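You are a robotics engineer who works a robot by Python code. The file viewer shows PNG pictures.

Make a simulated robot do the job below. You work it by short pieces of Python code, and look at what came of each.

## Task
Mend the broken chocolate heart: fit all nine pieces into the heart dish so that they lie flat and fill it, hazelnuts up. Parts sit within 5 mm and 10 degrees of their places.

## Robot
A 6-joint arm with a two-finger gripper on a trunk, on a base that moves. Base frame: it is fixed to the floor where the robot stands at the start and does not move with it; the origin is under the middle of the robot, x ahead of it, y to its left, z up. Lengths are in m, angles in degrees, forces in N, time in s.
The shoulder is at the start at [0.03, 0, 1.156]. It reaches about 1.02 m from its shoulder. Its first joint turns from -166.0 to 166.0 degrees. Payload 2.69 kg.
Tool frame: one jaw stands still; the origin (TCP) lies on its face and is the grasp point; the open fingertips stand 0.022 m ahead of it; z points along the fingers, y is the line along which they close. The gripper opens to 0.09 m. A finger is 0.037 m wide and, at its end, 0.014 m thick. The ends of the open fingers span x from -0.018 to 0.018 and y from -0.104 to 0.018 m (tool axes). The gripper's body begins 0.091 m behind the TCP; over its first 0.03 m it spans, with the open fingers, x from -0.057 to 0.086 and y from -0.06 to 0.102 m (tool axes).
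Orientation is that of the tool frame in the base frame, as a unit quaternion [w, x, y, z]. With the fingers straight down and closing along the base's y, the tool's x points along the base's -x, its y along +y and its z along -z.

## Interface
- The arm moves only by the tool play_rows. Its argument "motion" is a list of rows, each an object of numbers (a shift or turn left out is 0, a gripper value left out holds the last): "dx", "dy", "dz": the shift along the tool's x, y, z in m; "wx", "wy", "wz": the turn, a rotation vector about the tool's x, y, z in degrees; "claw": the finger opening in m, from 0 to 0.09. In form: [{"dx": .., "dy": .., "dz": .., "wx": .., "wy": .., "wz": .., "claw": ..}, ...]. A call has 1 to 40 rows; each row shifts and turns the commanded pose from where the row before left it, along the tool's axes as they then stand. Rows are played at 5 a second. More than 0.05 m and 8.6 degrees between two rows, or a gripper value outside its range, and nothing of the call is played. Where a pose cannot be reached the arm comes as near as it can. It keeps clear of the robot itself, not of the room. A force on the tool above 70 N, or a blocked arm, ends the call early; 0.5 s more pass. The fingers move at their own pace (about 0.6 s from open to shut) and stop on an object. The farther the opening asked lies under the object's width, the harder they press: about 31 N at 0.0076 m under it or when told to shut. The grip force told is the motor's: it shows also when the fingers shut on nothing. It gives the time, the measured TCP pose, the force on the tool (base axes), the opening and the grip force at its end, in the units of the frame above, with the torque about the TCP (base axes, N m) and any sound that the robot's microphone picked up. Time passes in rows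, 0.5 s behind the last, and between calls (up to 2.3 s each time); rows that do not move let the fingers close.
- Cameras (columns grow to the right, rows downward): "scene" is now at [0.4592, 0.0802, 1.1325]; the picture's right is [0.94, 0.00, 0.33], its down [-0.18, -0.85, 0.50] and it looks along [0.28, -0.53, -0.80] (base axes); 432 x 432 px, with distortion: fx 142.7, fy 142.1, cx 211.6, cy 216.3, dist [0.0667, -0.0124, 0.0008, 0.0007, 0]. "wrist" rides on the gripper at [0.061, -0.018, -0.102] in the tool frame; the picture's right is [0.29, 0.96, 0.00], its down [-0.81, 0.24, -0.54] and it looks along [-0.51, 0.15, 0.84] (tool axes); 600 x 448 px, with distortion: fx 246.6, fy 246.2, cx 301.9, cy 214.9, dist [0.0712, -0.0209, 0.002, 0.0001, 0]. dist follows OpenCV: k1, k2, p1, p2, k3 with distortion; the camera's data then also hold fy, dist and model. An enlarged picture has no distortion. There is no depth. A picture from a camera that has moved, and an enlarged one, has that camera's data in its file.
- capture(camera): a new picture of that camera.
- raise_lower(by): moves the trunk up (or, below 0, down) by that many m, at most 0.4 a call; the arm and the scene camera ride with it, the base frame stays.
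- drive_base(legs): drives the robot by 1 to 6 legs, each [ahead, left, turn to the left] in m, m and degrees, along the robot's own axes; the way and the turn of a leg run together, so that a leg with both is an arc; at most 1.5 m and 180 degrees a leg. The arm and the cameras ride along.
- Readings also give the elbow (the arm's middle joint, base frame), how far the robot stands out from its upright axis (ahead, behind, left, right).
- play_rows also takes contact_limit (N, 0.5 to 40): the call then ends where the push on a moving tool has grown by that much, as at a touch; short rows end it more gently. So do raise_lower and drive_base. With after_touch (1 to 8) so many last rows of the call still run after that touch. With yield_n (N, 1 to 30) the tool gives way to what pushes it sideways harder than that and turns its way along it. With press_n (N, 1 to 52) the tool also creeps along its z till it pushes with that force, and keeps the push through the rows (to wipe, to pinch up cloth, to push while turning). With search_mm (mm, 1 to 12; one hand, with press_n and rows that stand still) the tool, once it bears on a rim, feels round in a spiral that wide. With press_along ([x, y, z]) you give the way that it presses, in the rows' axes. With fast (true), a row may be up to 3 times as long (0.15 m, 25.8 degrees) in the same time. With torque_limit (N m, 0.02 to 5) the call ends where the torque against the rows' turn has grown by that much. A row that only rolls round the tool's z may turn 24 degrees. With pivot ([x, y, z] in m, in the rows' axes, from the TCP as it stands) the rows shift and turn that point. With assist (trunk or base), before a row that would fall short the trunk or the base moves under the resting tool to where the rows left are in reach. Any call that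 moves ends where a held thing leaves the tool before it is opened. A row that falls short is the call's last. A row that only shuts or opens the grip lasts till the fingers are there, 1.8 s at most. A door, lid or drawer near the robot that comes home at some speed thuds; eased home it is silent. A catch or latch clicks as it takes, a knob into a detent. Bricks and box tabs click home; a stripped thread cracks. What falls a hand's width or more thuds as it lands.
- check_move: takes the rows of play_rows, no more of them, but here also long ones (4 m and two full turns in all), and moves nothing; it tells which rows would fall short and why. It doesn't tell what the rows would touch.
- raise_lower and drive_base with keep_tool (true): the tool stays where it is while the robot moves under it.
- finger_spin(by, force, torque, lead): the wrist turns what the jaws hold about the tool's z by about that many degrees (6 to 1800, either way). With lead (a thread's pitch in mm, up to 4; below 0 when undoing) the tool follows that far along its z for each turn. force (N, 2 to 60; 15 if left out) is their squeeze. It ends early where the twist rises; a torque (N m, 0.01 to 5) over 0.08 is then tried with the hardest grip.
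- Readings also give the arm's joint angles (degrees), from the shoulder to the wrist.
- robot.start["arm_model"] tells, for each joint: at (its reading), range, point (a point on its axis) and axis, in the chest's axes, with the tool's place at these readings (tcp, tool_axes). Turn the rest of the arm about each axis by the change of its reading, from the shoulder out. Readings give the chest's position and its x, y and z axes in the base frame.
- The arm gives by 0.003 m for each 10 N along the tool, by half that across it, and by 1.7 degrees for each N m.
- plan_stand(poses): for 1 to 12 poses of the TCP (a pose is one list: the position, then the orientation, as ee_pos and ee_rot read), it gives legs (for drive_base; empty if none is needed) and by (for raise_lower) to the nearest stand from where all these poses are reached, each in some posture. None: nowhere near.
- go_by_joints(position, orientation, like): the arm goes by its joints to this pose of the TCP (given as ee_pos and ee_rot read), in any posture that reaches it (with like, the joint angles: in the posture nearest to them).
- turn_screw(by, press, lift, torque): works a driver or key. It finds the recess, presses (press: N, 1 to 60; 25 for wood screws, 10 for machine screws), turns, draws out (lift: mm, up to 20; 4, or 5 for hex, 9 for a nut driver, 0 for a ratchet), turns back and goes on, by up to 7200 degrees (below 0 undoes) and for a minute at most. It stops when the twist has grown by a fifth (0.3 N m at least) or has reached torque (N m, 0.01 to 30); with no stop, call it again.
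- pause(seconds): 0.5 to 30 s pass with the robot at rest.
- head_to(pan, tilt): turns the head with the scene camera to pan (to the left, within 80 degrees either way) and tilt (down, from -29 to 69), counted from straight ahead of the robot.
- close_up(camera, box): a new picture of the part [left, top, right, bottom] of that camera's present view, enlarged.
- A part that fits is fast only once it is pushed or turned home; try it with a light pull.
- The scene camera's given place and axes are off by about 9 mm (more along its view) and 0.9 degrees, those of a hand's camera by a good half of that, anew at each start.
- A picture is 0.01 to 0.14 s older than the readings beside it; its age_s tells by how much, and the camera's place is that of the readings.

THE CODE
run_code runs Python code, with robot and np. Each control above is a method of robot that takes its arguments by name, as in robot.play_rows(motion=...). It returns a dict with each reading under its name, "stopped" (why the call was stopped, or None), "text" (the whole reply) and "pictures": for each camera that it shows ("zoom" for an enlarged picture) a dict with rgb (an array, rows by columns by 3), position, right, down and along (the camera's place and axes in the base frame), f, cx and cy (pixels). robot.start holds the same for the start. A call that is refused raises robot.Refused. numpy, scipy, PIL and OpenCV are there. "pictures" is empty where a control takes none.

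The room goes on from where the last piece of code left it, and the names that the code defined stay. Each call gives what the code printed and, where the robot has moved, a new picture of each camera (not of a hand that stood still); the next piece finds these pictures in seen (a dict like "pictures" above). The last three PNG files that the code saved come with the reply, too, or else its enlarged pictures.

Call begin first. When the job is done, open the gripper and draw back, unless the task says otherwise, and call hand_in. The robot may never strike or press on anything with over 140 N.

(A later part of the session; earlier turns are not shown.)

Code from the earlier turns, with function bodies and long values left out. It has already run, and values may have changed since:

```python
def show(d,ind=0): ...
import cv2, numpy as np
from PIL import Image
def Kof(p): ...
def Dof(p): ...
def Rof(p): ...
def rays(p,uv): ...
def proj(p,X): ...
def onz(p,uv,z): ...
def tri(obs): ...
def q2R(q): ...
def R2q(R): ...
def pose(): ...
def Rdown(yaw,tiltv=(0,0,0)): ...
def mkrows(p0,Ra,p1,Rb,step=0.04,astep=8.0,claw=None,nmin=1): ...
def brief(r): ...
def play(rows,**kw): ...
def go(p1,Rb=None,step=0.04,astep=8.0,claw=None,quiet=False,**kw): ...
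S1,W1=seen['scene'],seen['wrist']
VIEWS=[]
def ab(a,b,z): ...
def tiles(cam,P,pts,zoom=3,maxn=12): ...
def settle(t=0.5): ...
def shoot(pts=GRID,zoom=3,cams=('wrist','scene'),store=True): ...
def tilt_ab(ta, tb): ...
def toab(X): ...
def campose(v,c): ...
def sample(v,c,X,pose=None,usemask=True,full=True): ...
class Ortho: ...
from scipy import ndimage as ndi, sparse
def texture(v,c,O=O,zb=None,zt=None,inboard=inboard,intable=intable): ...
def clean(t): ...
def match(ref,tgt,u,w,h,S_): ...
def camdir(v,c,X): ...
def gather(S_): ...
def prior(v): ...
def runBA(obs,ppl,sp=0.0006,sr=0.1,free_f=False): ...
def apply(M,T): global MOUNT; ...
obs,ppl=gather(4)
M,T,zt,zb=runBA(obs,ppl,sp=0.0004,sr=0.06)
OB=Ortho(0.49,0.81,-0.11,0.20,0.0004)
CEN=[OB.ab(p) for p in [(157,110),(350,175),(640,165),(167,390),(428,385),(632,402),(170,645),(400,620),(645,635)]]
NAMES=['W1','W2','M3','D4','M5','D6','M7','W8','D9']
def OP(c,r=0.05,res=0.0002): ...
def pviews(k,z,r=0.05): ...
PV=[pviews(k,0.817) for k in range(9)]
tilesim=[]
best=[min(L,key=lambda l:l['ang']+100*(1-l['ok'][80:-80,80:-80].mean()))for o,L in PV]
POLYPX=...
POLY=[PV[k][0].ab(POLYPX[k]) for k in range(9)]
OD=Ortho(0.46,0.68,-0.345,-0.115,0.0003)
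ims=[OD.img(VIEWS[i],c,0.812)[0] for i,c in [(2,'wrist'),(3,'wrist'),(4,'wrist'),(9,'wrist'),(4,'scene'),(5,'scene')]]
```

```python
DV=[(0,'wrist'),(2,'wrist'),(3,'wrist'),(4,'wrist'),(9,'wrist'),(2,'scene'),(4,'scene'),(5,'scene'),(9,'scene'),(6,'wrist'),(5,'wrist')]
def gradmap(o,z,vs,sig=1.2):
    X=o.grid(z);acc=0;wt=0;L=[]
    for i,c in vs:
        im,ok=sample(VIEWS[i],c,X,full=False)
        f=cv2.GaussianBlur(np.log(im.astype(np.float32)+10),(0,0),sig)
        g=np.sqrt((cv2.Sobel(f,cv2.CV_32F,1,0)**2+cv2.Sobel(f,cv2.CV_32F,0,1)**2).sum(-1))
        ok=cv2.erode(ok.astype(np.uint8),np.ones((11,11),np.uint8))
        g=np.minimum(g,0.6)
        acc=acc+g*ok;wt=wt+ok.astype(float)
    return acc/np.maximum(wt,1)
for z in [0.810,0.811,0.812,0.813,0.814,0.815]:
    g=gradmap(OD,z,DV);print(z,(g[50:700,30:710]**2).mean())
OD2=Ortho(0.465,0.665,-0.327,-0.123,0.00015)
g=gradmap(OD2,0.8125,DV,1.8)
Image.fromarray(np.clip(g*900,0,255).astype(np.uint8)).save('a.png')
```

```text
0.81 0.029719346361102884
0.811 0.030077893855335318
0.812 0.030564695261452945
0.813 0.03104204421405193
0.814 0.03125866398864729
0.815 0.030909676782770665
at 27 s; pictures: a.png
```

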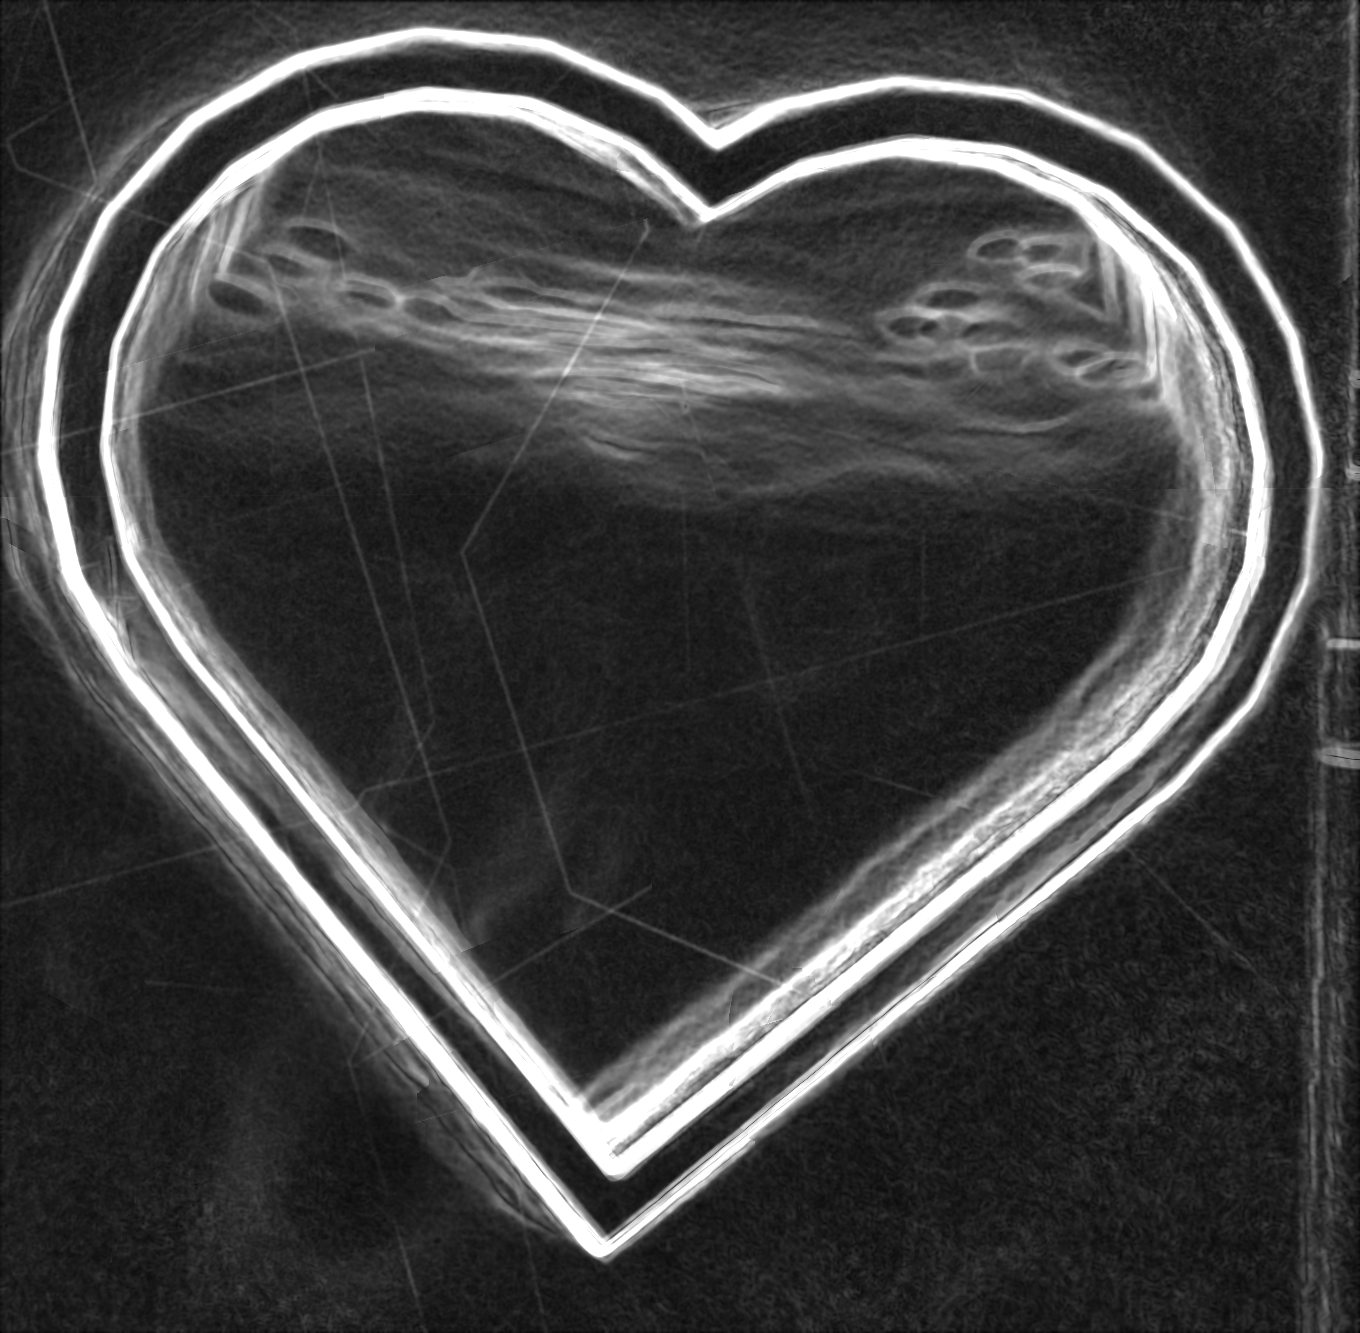

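```python
ZR=0.8138
g=gradmap(OD2,ZR,DV,1.6)
DPX=np.array([(612,1172),(186,658),(128,560),(106,452),(117,344),(159,246),(229,170),(321,116),(424,93),(531,101),(630,145),(707,215),(798,166),(906,143),(1012,154),(1111,196),(1192,266),(1244,357),(1267,461),(1259,568),(1216,670),(1142,748)],float)
def refine_poly(P,g,rng=5,trim=0.15):
    lines=[]
    for i in range(len(P)):
        a,b=P[i],P[(i+1)%len(P)];L=np.linalg.norm(b-a);t=(b-a)/L;nn=np.array([-t[1],t[0]])
        s=np.linspace(trim,1-trim,max(5,int(L/3)));best=(-1,0,0)
        for d0 in np.arange(-rng,rng+.01,0.25):
            for d1 in np.arange(-rng,rng+.01,0.25):
                if L<60 and abs(d0-d1)>1.5: continue
                q=a+np.outer(s,b-a)+np.outer(d0+(d1-d0)*s,nn)
                val=ndi.map_coordinates(g,q[:,::-1].T,order=1).mean()
                if val>best[0]: best=(val,d0,d1)
        lines.append((a+best[1]*nn,b+best[2]*nn))
    out=[]
    for i in range(len(P)):
        (a,b),(c,d)=lines[i-1],lines[i]
        s=np.linalg.solve(np.c_[b-a,c-d],c-a);x=a+s[0]*(b-a)
        out.append(x if np.linalg.norm(x-P[i])<15 else (b+c)/2)
    return np.array(out)
DPX2=refine_poly(DPX,g,5);print(np.round(DPX2-DPX,1).T)
im=cv2.cvtColor(np.clip(g*500,0,255).astype(np.uint8),cv2.COLOR_GRAY2RGB)
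cv2.polylines(im,[np.round(DPX2*8).astype(np.int32)],True,(255,0,0),1,cv2.LINE_AA,3)
Image.fromarray(im).save('a.png')
DISH=OD2.ab(DPX2);print(cv2.contourArea((DISH*1000).astype(np.float32)),np.round(np.linalg.norm(np.diff(DISH,axis=0,append=DISH[:1]),axis=1)*1e3,1))
for k in [1,4,5,7]:
    o=OP(CEN[k],0.045,0.0003);vs=[(l['i'],l['c']) for l in PV[k][1]]
    print(k,[(z,round((gradmap(o,z,vs)**2).mean()*1e3,2)) for z in [0.816,0.817,0.818,0.819,0.820,0.821]])
```

```text
[[ -3.7  -2.8   2.   -0.1   1.7   2.4   2.8   1.1   1.6  -1.2  -1.6  -1.5  -2.7  -6.3  -0.8  -2.8  -3.9  -4.7  -5.   -4.9  -4.3  -3.4]
 [ -3.4 -10.1  -2.5  -3.7  -1.3   0.7  -0.5   0.5   1.2   4.4   2.6   2.    0.1  -0.1   0.2   4.2   3.2   1.8   0.4  -1.2  -2.8  -3.7]]
18338.086165964138 [100.8  15.7  16.8  15.9  15.8  15.7  15.7  15.9  15.7  16.1  15.6  15.5  16.   16.8  16.1  15.8  15.5  15.8  15.9  16.3  15.9 101.9]
1 [(0.816, np.float64(22.85)), (0.817, np.float64(24.03)), (0.818, np.float64(24.81)), (0.819, np.float64(24.27)), (0.82, np.float64(23.24)), (0.821, np.float64(22.37))]
4 [(0.816, np.float64(27.24)), (0.817, np.float64(27.63)), (0.818, np.float64(27.67)), (0.819, np.float64(26.92)), (0.82, np.float64(25.74)), (0.821, np.float64(24.59))]
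5 [(0.816, np.float64(27.75)), (0.817, np.float64(28.34)), (0.818, np.float64(28.72)), (0.819, np.float64(28.22)), (0.82, np.float64(27.15)), (0.821, np.float64(26.22))]
7 [(0.816, np.float64(23.58)), (0.817, np.float64(24.55)), (0.818, np.float64(25.19)), (0.819, np.float64(24.42)), (0.82, np.float64(23.32)), (0.821, np.float64(22.45))]
at 27 s; pictures: a.png
```

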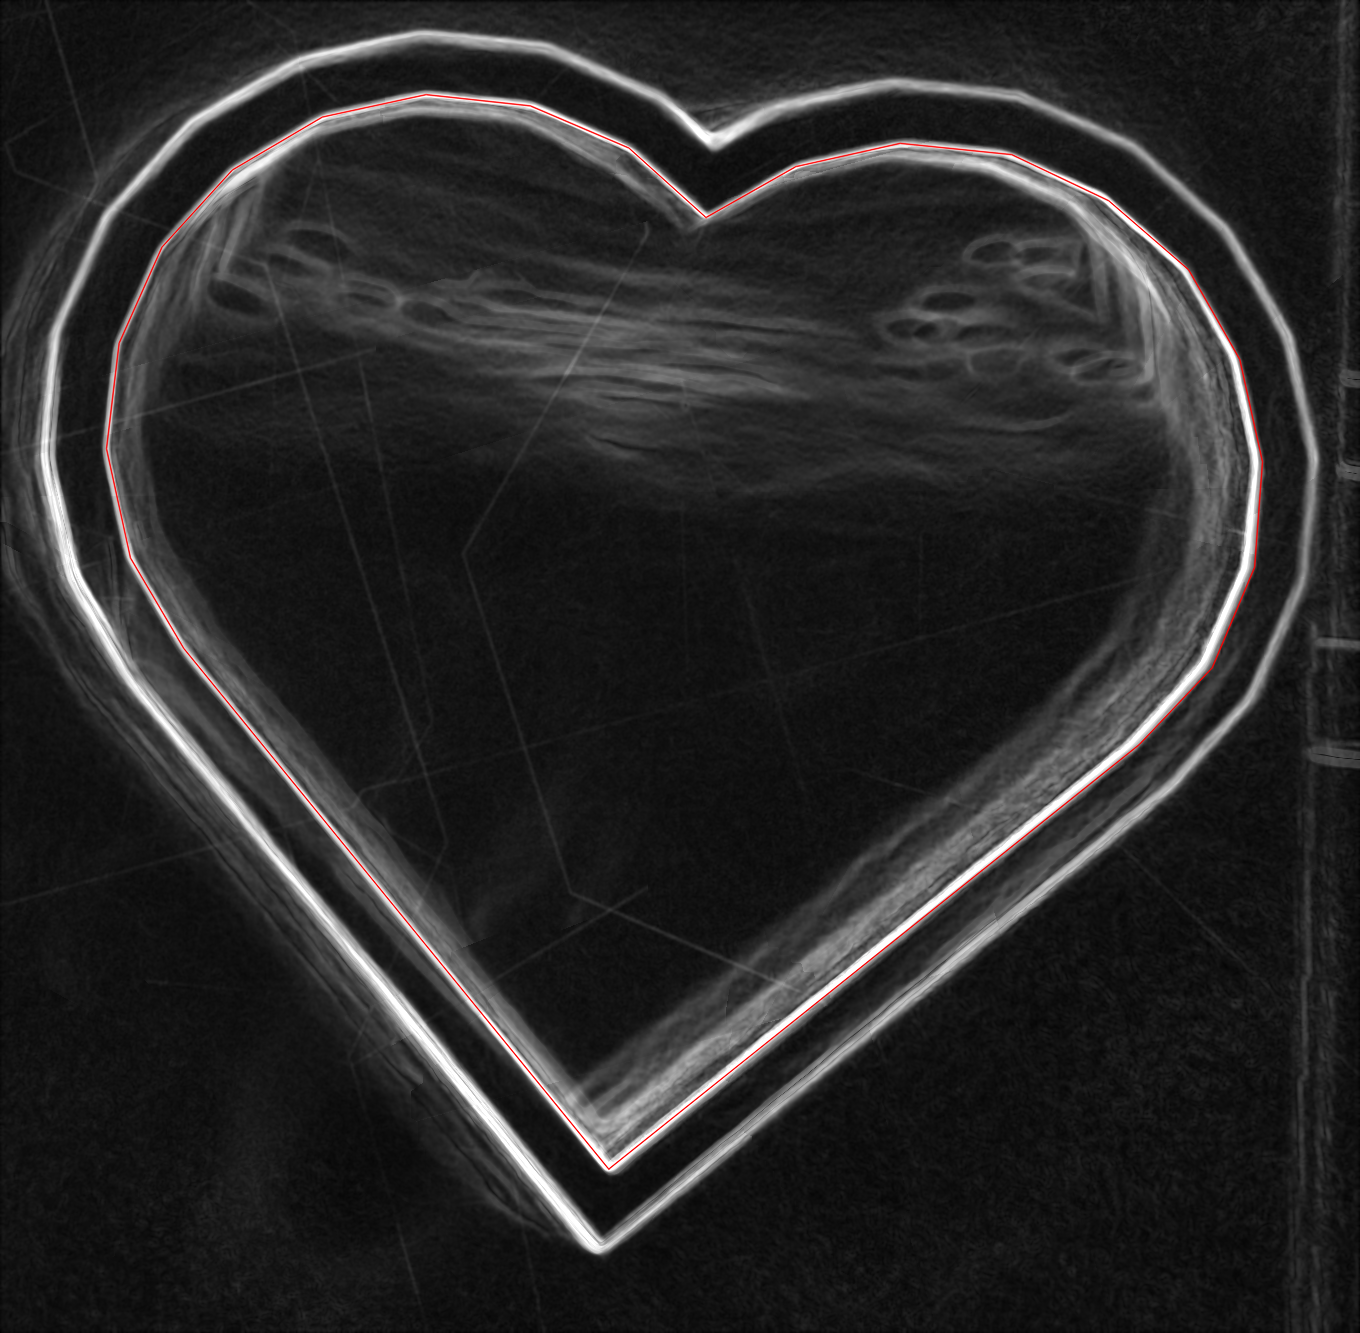

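```python
DPX2=refine_poly(DPX2,g,4);DPX2=refine_poly(DPX2,g,2);DISH=OD2.ab(DPX2)
print(cv2.contourArea((DISH*1000).astype(np.float32)),np.round(np.linalg.norm(np.diff(DISH,axis=0,append=DISH[:1]),axis=1)*1e3,1))
ZP=0.818
ims=[];POLY2=[]
for k in range(9):
    o=OP(CEN[k],0.05,0.0002);vs=[(l['i'],l['c']) for l in PV[k][1]]
    gg=gradmap(o,ZP,vs,1.3)
    P=refine_poly(o.px(POLY[k]),gg,3);P=refine_poly(P,gg,2);POLY2.append(o.ab(P))
    im=cv2.cvtColor(np.clip(gg*400,0,255).astype(np.uint8),cv2.COLOR_GRAY2RGB)
    cv2.polylines(im,[np.round(P*8).astype(np.int32)],True,(255,0,0),1,cv2.LINE_AA,3)
    for j,q in enumerate(P): cv2.putText(im,str(j),(int(q[0])+4,int(q[1])),0,0.6,(0,255,0),1)
    ims.append(im)
    e=np.diff(POLY2[k],axis=0,append=POLY2[k][:1]);an=np.degrees(np.arctan2(e[:,1],e[:,0]))
    print(NAMES[k],'sides',np.round(np.linalg.norm(e,axis=1)*1e3,1),'angles',np.round(180-np.abs((an-np.roll(an,1)+180)%360-180)))
Image.fromarray(np.vstack([np.hstack(ims[i:i+3]) for i in (0,3,6)])).save('a.png')
```

```text
18227.680599045474 [101.1  15.6  16.5  15.9  15.9  15.7  15.7  15.9  15.7  16.1  15.6  15.5  15.9  16.8  15.3  15.6  15.8  15.6  16.1  16.   15.7 101.8]
W1 sides [19.7 15.9 15.9 15.2 40.8 37.6] angles [ 65. 161. 162. 162.  64. 106.]
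W2 sides [ 9.5 27.8 26.8 14.9 15.3 15.2 15.  53.6] angles [121. 138. 131. 118. 162. 163. 162.  85.]
M3 sides [44.   7.4 43.8  6.  39.9 27.4] angles [ 96. 124. 129. 127. 124. 119.]
D4 sides [43.6  9.7 44.1 54.1 36.8] angles [101. 125. 139.  79.  96.]
M5 sides [15.4 15.4 15.3 15.6 16.9  8.  44.2 53.2] angles [ 77. 162. 162. 162. 159. 166.  90. 102.]
D6 sides [14.2 15.6 25.7 39.6 22.4 41.6] angles [ 95. 167. 131. 109.  96. 122.]
M7 sides [38.6 40.2  7.1 37.6 49.8] angles [ 90.  95. 136. 136.  84.]
W8 sides [40.1 43.2 40.  51.6] angles [82. 98. 94. 86.]
D9 sides [ 8.8 15.8 13.6 15.  10.4 36.5 24.5  5.7 40.3] angles [ 97. 169. 163. 162. 162.  99. 130. 139. 138.]
at 27 s; pictures: a.png
```

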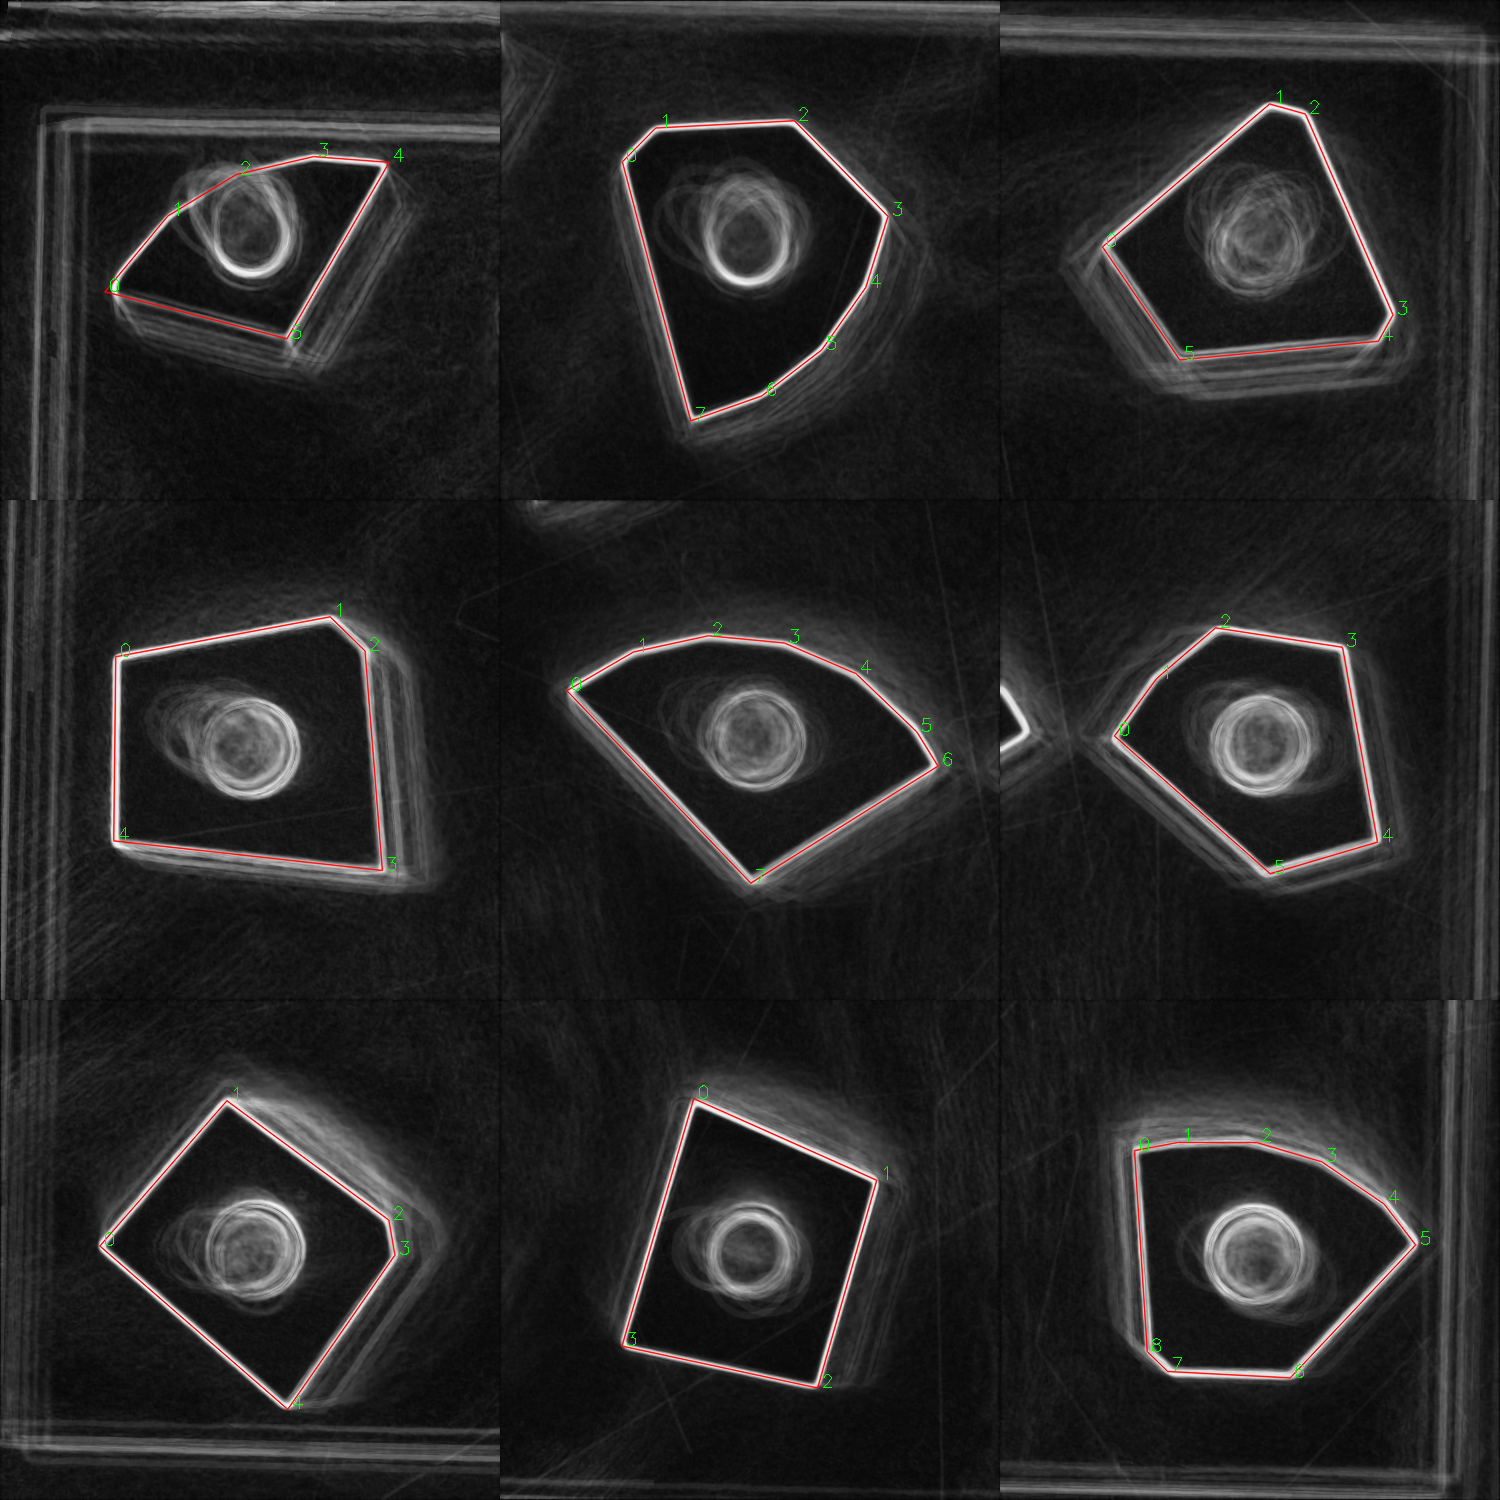

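```python
from scipy.optimize import minimize, linprog
from matplotlib.path import Path as _P
```

```text
Traceback (most recent call last):
  File "code19", line 3, in <module>
    from matplotlib.path import Path as _P
ModuleNotFoundError: No module named 'matplotlib'
at 27 s; pictures: none, as the robot has not moved
```

```python
from scipy.optimize import minimize, linprog
I={nm:i for i,nm in enumerate(NAMES)}
def centroid(P):
    x,y=P.T;x1,y1=np.roll(P,-1,0).T;c=x*y1-x1*y;return np.array([((x+x1)*c).sum(),((y+y1)*c).sum()])/(3*c.sum())
# W1's blunt tip
o=OP(CEN[0],0.05,0.0002);P=o.px(POLY2[0]);P=np.vstack([[(116,279)],P[1:],[(114,293.5)]]);POLY2[0]=o.ab(P)
C0=[centroid(P) for P in POLY2]; LOC=[P-c for P,c in zip(POLY2,C0)]
print([np.round(OP(CEN[k]).px(C0[k])) for k in range(9)])
def r2(t): return np.array([[np.cos(t),-np.sin(t)],[np.sin(t),np.cos(t)]])
def placed(k,x): return LOC[k]@r2(x[2]).T+x[:2]
MATCH=[('M3',5,'W2',1),('M3',4,'D6',3),('M3',0,'D4',0),('M3',2,'W8',1),('D4',4,'M7',3),('D4',2,'M5',6),('W8',0,'D9',8),('D6',5,'W1',4),('W2',2,'D6',2),('D4',1,'W2',0),('M5',7,'W2',7),('M3',1,'M7',2),('W8',2,'M7',1),('M3',3,'D9',7),('D9',6,'D6',4),('D9',5,'W1',5)]
def edge(P,i): return P[i],P[(i+1)%len(P)]
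XS={I['M3']:np.zeros(3)}
for A,i,B,j in MATCH:
    A,B=I[A],I[B]
    if B in XS: continue
    a0,a1=edge(placed(A,XS[A]),i);b0,b1=edge(LOC[B],j)
    t=np.arctan2(*(a0-a1)[::-1])-np.arctan2(*(b1-b0)[::-1])
    XS[B]=np.r_[(a0+a1)/2-r2(t)@(b0+b1)/2,t]
tip=placed(I['M7'],XS[I['M7']])[0];notch=placed(I['W2'],XS[I['W2']])[3]
t=np.arctan2(*(DISH[11]-DISH[0])[::-1])-np.arctan2(*(notch-tip)[::-1])
X0=np.array([np.r_[r2(t)@(XS[k][:2]-(tip+notch)/2)+(DISH[0]+DISH[11])/2,XS[k][2]+t] for k in range(9)])
def sdist(P,q):  # signed distance of points q to polygon P (+ outside)
    a=P;b=np.roll(P,-1,0);e=b-a;w=q[:,None]-a[None]
    s=np.clip((w*e).sum(-1)/(e*e).sum(-1),0,1);d=np.linalg.norm(w-s[...,None]*e,axis=-1).min(1)
    cr=((a[None,:,1]>q[:,None,1])!=(b[None,:,1]>q[:,None,1]))&(q[:,None,0]<a[None,:,0]+(q[:,None,1]-a[None,:,1])*e[None,:,0]/(e[None,:,1]+1e-15))
    return np.where(cr.sum(1)%2==1,-d,d)
PAIRS=[(I[a],I[b]) for a,_,b,_ in MATCH]
def allgaps(X,dish):
    Ps=[placed(k,X[k]) for k in range(9)]
    g=[sdist(Ps[a],Ps[b]) for a,b in PAIRS]+[sdist(Ps[b],Ps[a]) for a,b in PAIRS]+[-sdist(dish,P) for P in Ps]+[sdist(P,dish[11:12]) for P in Ps]
    return np.concatenate(g)*1e3
SC=np.array([1e-3,1e-3,1/30])
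def layout(X0,dish,free=range(9),beta=3.0):
    free=list(free)
    def mk(y):
        X=X0.copy();X[free]+=y.reshape(-1,3)*SC;return X
    f=lambda y:np.log(np.exp(-beta*allgaps(mk(y),dish)).sum())/beta
    s=minimize(f,np.zeros(3*len(free)),method='BFGS',options=dict(eps=1e-5,gtol=1e-6));return mk(s.x)
GOAL=layout(X0,DISH)
def gapreport(X,dish,ks=range(9)):
    Ps=[placed(k,X[k]) for k in range(9)]
    print({NAMES[a]+'-'+NAMES[b]:round(float(min(sdist(Ps[a],Ps[b]).min(),sdist(Ps[b],Ps[a]).min())*1e3),2) for a,b in PAIRS if a in ks and b in ks})
    print({NAMES[k]:round(float(-sdist(dish,Ps[k]).max()*1e3),2) for k in ks})
gapreport(GOAL,DISH)
GOAL[:,2]=(GOAL[:,2]+np.pi)%(2*np.pi)-np.pi
for k in range(9): print(NAMES[k],C0[k],GOAL[k,:2],round(np.degrees(GOAL[k,2]),1))
im=OD2.img(VIEWS[4],'wrist',ZR)[0].copy()
def drawp(im,o,P,col,th=1): cv2.polylines(im,[np.round(o.px(P)*8).astype(np.int32)],True,col,th,cv2.LINE_AA,3)
drawp(im,OD2,DISH,(255,255,0))
for k in range(9):
    drawp(im,OD2,placed(k,GOAL[k]),(255,255,255));q=OD2.px(GOAL[k,:2]);cv2.putText(im,NAMES[k],(int(q[0])-20,int(q[1])+10),0,1,(255,255,255),2);cv2.circle(im,(int(q[0]),int(q[1])),53,(0,255,0),1)
Image.fromarray(im).save('a.png')
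```

```text
[array([253., 243.]), array([248., 251.]), array([254., 250.]), array([249., 247.]), array([255., 241.]), array([260., 245.]), array([255., 250.]), array([249., 252.]), array([253., 255.])]
{'M3-W2': 1.09, 'M3-D6': 1.18, 'M3-D4': 1.12, 'M3-W8': 1.2, 'D4-M7': 1.33, 'D4-M5': 1.27, 'W8-D9': 1.31, 'D6-W1': 1.49, 'W2-D6': 1.36, 'D4-W2': 1.76, 'M5-W2': 0.99, 'M3-M7': 1.38, 'W8-M7': 1.33, 'M3-D9': 1.31, 'D9-D6': 0.9, 'D9-W1': 1.11}
{'W1': 0.94, 'W2': 0.94, 'M3': 28.15, 'D4': 0.97, 'M5': 0.87, 'D6': 1.34, 'M7': 0.89, 'W8': 0.94, 'D9': 0.94}
W1 [0.7673 0.1365] [ 0.6323 -0.1755] -1.2
W2 [0.7398 0.0603] [ 0.6181 -0.2555] 137.1
M3 [ 0.7439 -0.0567] [ 0.5793 -0.2218] -164.1
D4 [0.6546 0.1334] [ 0.5558 -0.2593] 46.1
M5 [0.6578 0.0277] [ 0.5949 -0.2898] -71.9
D6 [ 0.6503 -0.0549] [ 0.618  -0.2074] -79.7
M7 [0.552 0.131] [ 0.5214 -0.2205] 80.3
W8 [0.5616 0.0402] [ 0.5539 -0.1882] 55.6
D9 [ 0.555  -0.0586] [ 0.5941 -0.1631] 118.2
at 27 s; pictures: a.png
```

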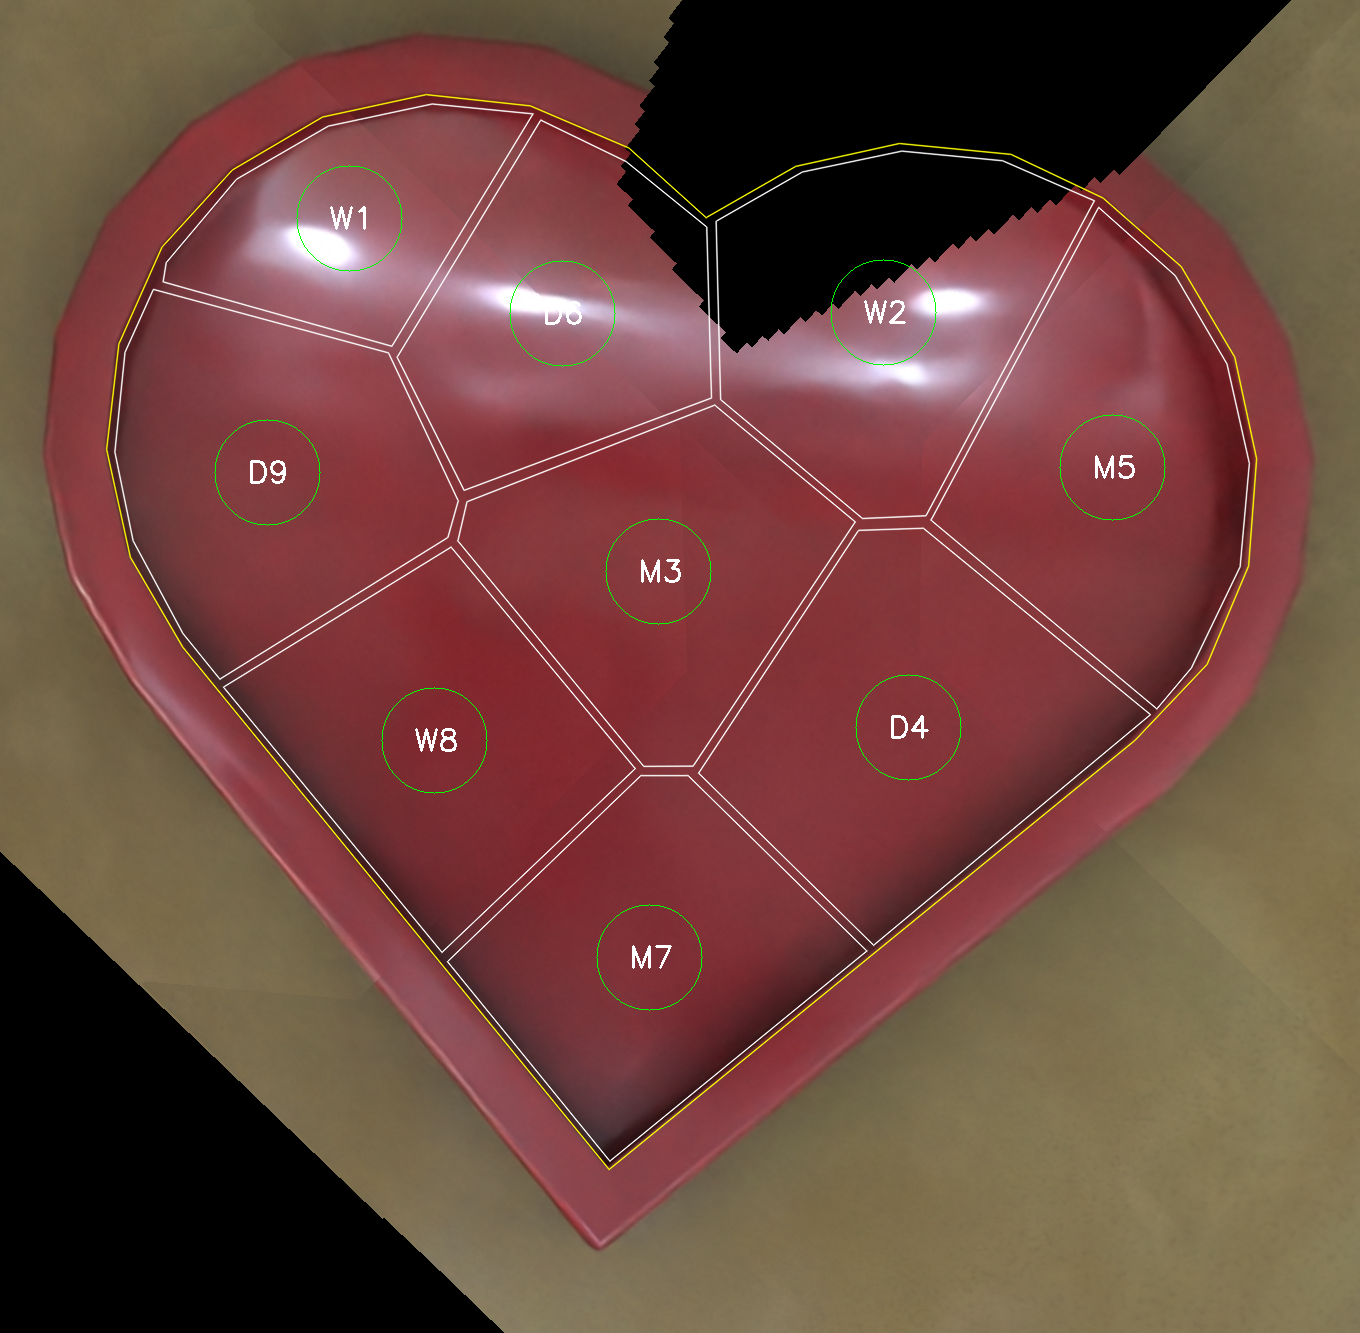

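```python
def sideview(v,c,cen,z0=0.80,z1=0.85,res=0.0001,hw=0.025):
    Xc=ab(cen[0],cen[1],0.83);d=Xc-campose(v,c)[0];ang=np.degrees(np.arccos(-d[2]/np.linalg.norm(d)))
    h=np.array([d[1],-d[0],0]);h/=np.linalg.norm(h)
    s,zz=np.meshgrid(np.arange(-hw,hw,res),np.arange(z1,z0,-res))
    X=ab(cen[0],cen[1],0)+s[...,None]*h+zz[...,None]*np.array([0,0,1.])
    im,ok=sample(v,c,X,full=False);return im,ok,ang,np.linalg.norm(d)/v[c]['f']
c_=[]
for k in range(9):
    for i,v in enumerate(VIEWS):
        for c in MOUNT:
            Xc=ab(C0[k][0],C0[k][1],0.83);d=Xc-campose(v,c)[0];ang=np.degrees(np.arccos(-d[2]/np.linalg.norm(d)))
            if ang>47:
                im,ok,ang,px=sideview(v,c,C0[k])
                if ok.mean()>0.95: c_.append((ang-px*8000,k,i,c,ang,im))
c_.sort(key=lambda t:-t[0]);print([t[1:5] for t in c_[:6]])
ims=[]
for t in c_[:6]:
    im=t[5].copy()
    for z in np.arange(0.805,0.85,0.005): y=int(round((0.85-z)/0.0001));cv2.line(im,(0,y),(60,y),(255,255,0),1);cv2.putText(im,'%.3f'%z,(0,y-2),0,0.45,(255,255,0),1)
    ims.append(im[:500,:500])
Image.fromarray(np.vstack([np.hstack(ims[:3]),np.hstack(ims[3:])])).save('a.png')
go(ab(0.56,0.0,0.96),Rdown(-15),claw=0.024);settle()
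Zw=robot.close_up(camera='wrist',box=[210,120,410,320])['pictures']['zoom'];Zs=robot.close_up(camera='scene',box=[40,170,200,330])['pictures']['zoom']
Image.fromarray(Zw['rgb']).resize((Zw['rgb'].shape[1]*2,Zw['rgb'].shape[0]*2),Image.BICUBIC).save('b.png');Image.fromarray(Zs['rgb']).resize((864,864),Image.BICUBIC).save('c.png')
```

```text
[(3, 2, 'wrist', np.float64(56.20571491680899)), (1, 2, 'wrist', np.float64(54.125083173420926)), (0, 9, 'wrist', np.float64(54.206110641573716)), (6, 9, 'wrist', np.float64(51.890517763061105)), (3, 9, 'wrist', np.float64(51.72540797091497)), (4, 2, 'wrist', np.float64(47.75277478024))]
t 29.6 pos [ 0.5426 -0.1409  0.958 ] yaw,ty,tx [-14.93   0.01  -0.11] F [0.7, 0.5, 1.0] w 0.0241 gf 0.1 stop None q [15.3, 34.9, 0.0, 106.5, -0.1, 38.4, -0.2]
at 30 s; pictures: scene, wrist, a.png, b.png, c.png
```

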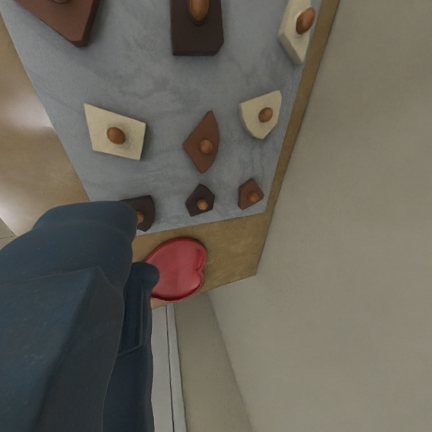

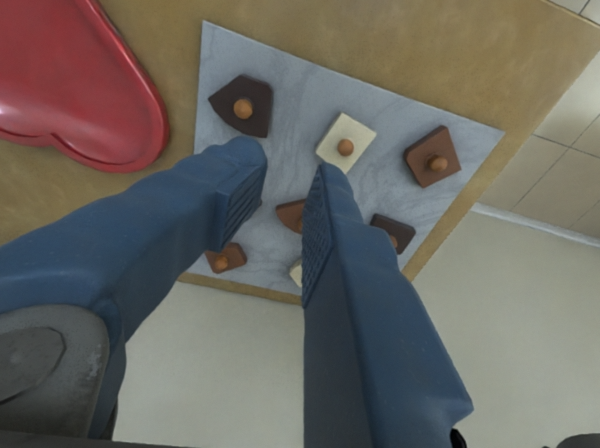

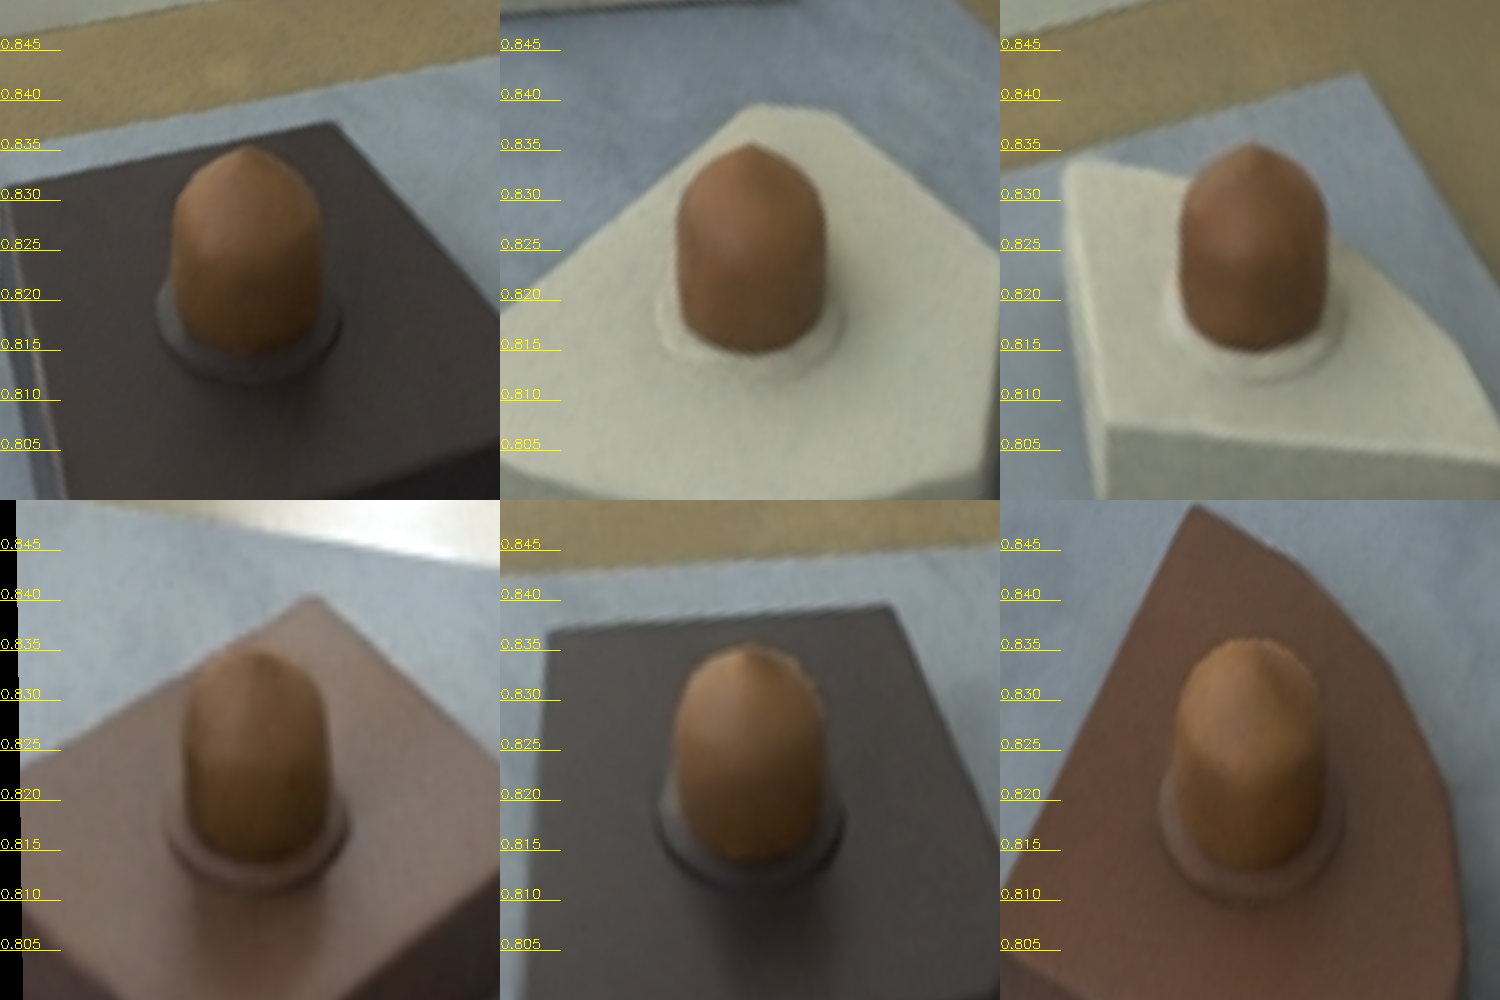

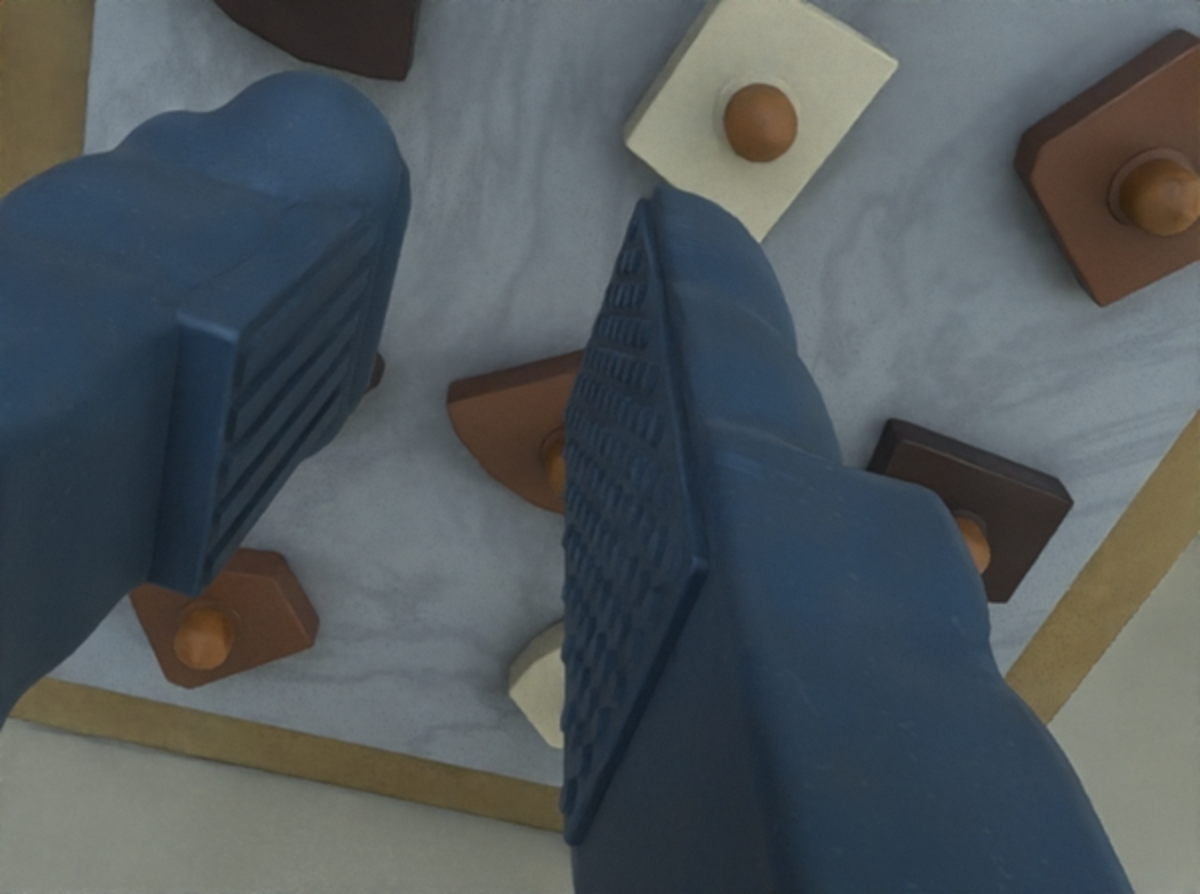

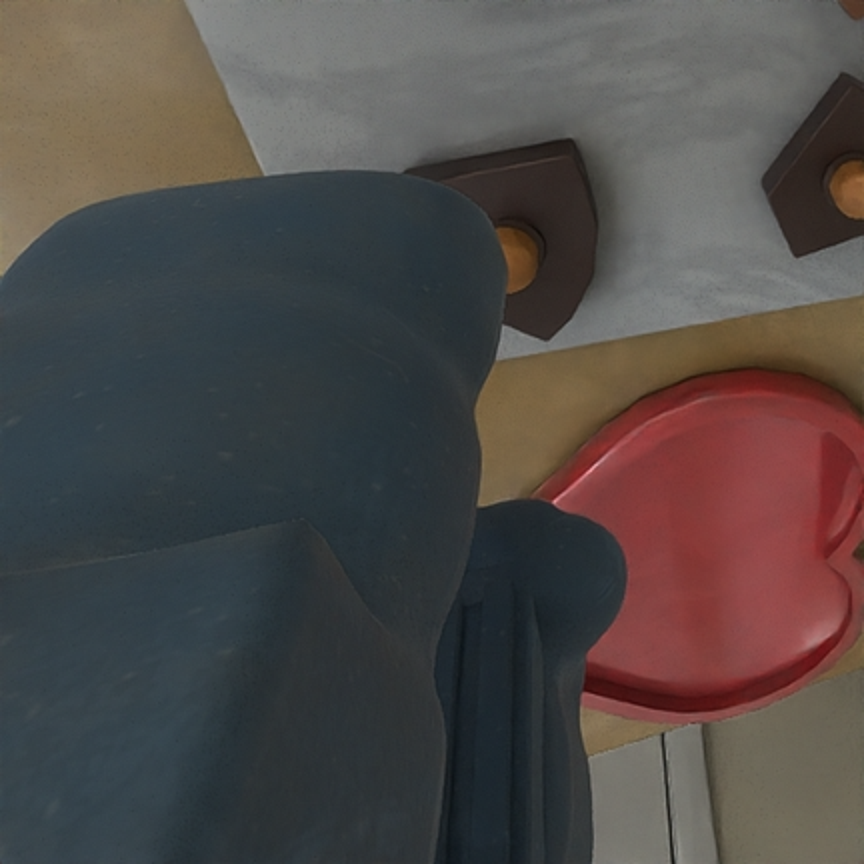

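```python
def toolray(Z,c,uv):
    uv=np.array(uv,float).reshape(-1,2)
    nn=cv2.undistortPointsIter(uv.reshape(-1,1,2),Kof(Z),Dof(Z),None,None,(3,50,1e-9)).reshape(-1,2)
    return MOUNT[c][0],np.c_[nn,np.ones(len(nn))]@MOUNT[c][1].T
def toolplane(Z,c,uv,ax,val):
    o,d=toolray(Z,c,uv);return o+d*((val-o[ax])/d[:,ax])[:,None]
def toolproj(Z,c,X):
    C=(np.array(X,float).reshape(-1,3)-MOUNT[c][0])@MOUNT[c][1]
    return cv2.projectPoints(C,np.zeros(3),np.zeros(3),Kof(Z),Dof(Z))[0].reshape(-1,2)
print(MOUNT['wrist'][0])
print('fixed',toolplane(Zw,'wrist',np.array([(642,200),(697,565),(568,835),(568,400)])/2,1,0)*1e3)
print('fixed x',toolplane(Zw,'wrist',np.array([(642,200),(697,565),(660,187),(710,200)])/2,0,0.017)*1e3)
print('moving x',toolplane(Zw,'wrist',np.array([(238,332),(385,205),(180,315),(410,180),(310,72)])/2,0,0.016)*1e3)
print('moving -x',toolplane(Zw,'wrist',np.array([(207,585),(350,410)])/2,0,-0.016)*1e3)
print('moving open',toolplane(W1,'wrist',[(85,170),(97,135),(96,236),(101,175)],0,0.016)*1e3,toolplane(W1,'wrist',[(96,236),(101,175)],0,-0.016)*1e3)
im=cv2.resize(Zw['rgb'],None,fx=2,fy=2,interpolation=cv2.INTER_CUBIC)
for y in [0,-0.024]:
    q=toolproj(Zw,'wrist',[(0.018,y,0.022),(-0.018,y,0.022),(-0.018,y,-0.022),(0.018,y,-0.022)])*2
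    cv2.polylines(im,[q.astype(np.int32)],True,(255,255,0),1,cv2.LINE_AA)
Image.fromarray(im).save('a.png')
```

```text
[ 0.0579 -0.0202 -0.1012]
fixed [[ 17.7607   0.      14.5356]
 [ 17.6442   0.     -47.4234]
 [-10.6037   0.     -46.5213]
 [-10.7011   0.      17.5804]]
fixed x [[ 17.       0.3836  16.7293]
 [ 17.       0.3239 -46.5626]
 [ 17.       2.9394  22.7664]
 [ 17.       9.1668  23.2373]]
moving x [[ 16.     -32.365  -30.8196]
 [ 16.     -25.8788  -1.514 ]
 [ 16.     -36.5435 -30.4957]
 [ 16.     -24.4411   6.3614]
 [ 16.     -39.4022  30.9097]]
moving -x [[-16.     -33.0839 -22.5962]
 [-16.     -25.5101  11.686 ]]
moving open [[ 16.     -68.7115 -36.8315]
 [ 16.     -80.0902 -14.0841]
 [ 16.     -51.6083 -59.7475]
 [ 16.     -64.5856 -37.3911]] [[-16.     -75.5702 -28.0842]
 [-16.     -98.4597  11.3484]]
at 30 s; pictures: a.png
```

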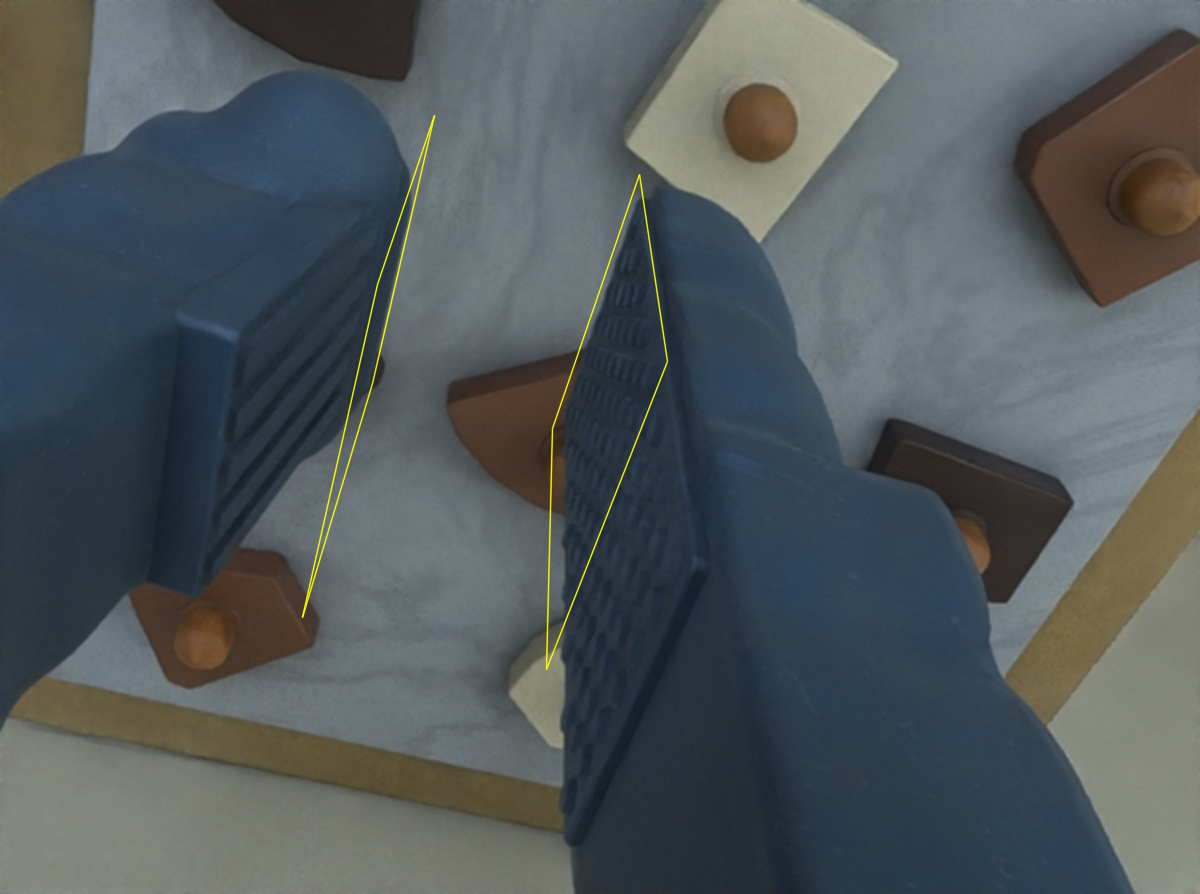

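```python
OF=Ortho(0.70,1.0,0.2,1.4,0.001)
ims=[]
for i,c in [(1,'wrist'),(7,'wrist'),(8,'wrist'),(10,'wrist'),(10,'scene')]:
    im=OF.img(VIEWS[i],c,0.0)[0].copy()
    for a in [0.80,0.82,0.84,0.86,0.88]:
        y=int(round((1.0-a)/0.001))
        for x in range(0,1200,200): cv2.line(im,(x,y),(x+25,y),(255,0,0),1)
        cv2.putText(im,'%.2f'%a,(28,y+4),0,0.4,(255,0,0),1)
    ims.append(im);print(toab(campose(VIEWS[i],c)[0]))
Image.fromarray(np.vstack(ims)).save('a.png')
OW=Ortho(0.76,0.90,-0.36,0.24,0.0005);ims=[]
for i,c in [(1,'scene'),(7,'scene'),(6,'scene'),(5,'wrist'),(9,'wrist')]:
    im=OW.img(VIEWS[i],c,0.80)[0].copy()
    for a in [0.80,0.82,0.84,0.86]:
        y=int(round((0.9-a)/0.0005))
        for x in range(0,1200,200): cv2.line(im,(x,y),(x+25,y),(255,0,0),1)
        cv2.putText(im,'%.2f'%a,(28,y+4),0,0.4,(255,0,0),1)
    ims.append(im);print(toab(campose(VIEWS[i],c)[0]))
Image.fromarray(np.vstack(ims)).save('b.png')
```

```text
[0.5599 0.0797 1.0828]
[0.5995 0.0607 1.1553]
[0.6027 0.0199 1.1017]
[ 0.6197 -0.0599  1.074 ]
[0.5498 0.0333 1.0361]
[0.6527 0.1504 1.0455]
[0.674  0.1305 1.0875]
[0.6798 0.0339 1.0822]
[0.5963 0.0609 1.1004]
[ 0.6179 -0.2071  1.1002]
at 30 s; pictures: a.png, b.png
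```

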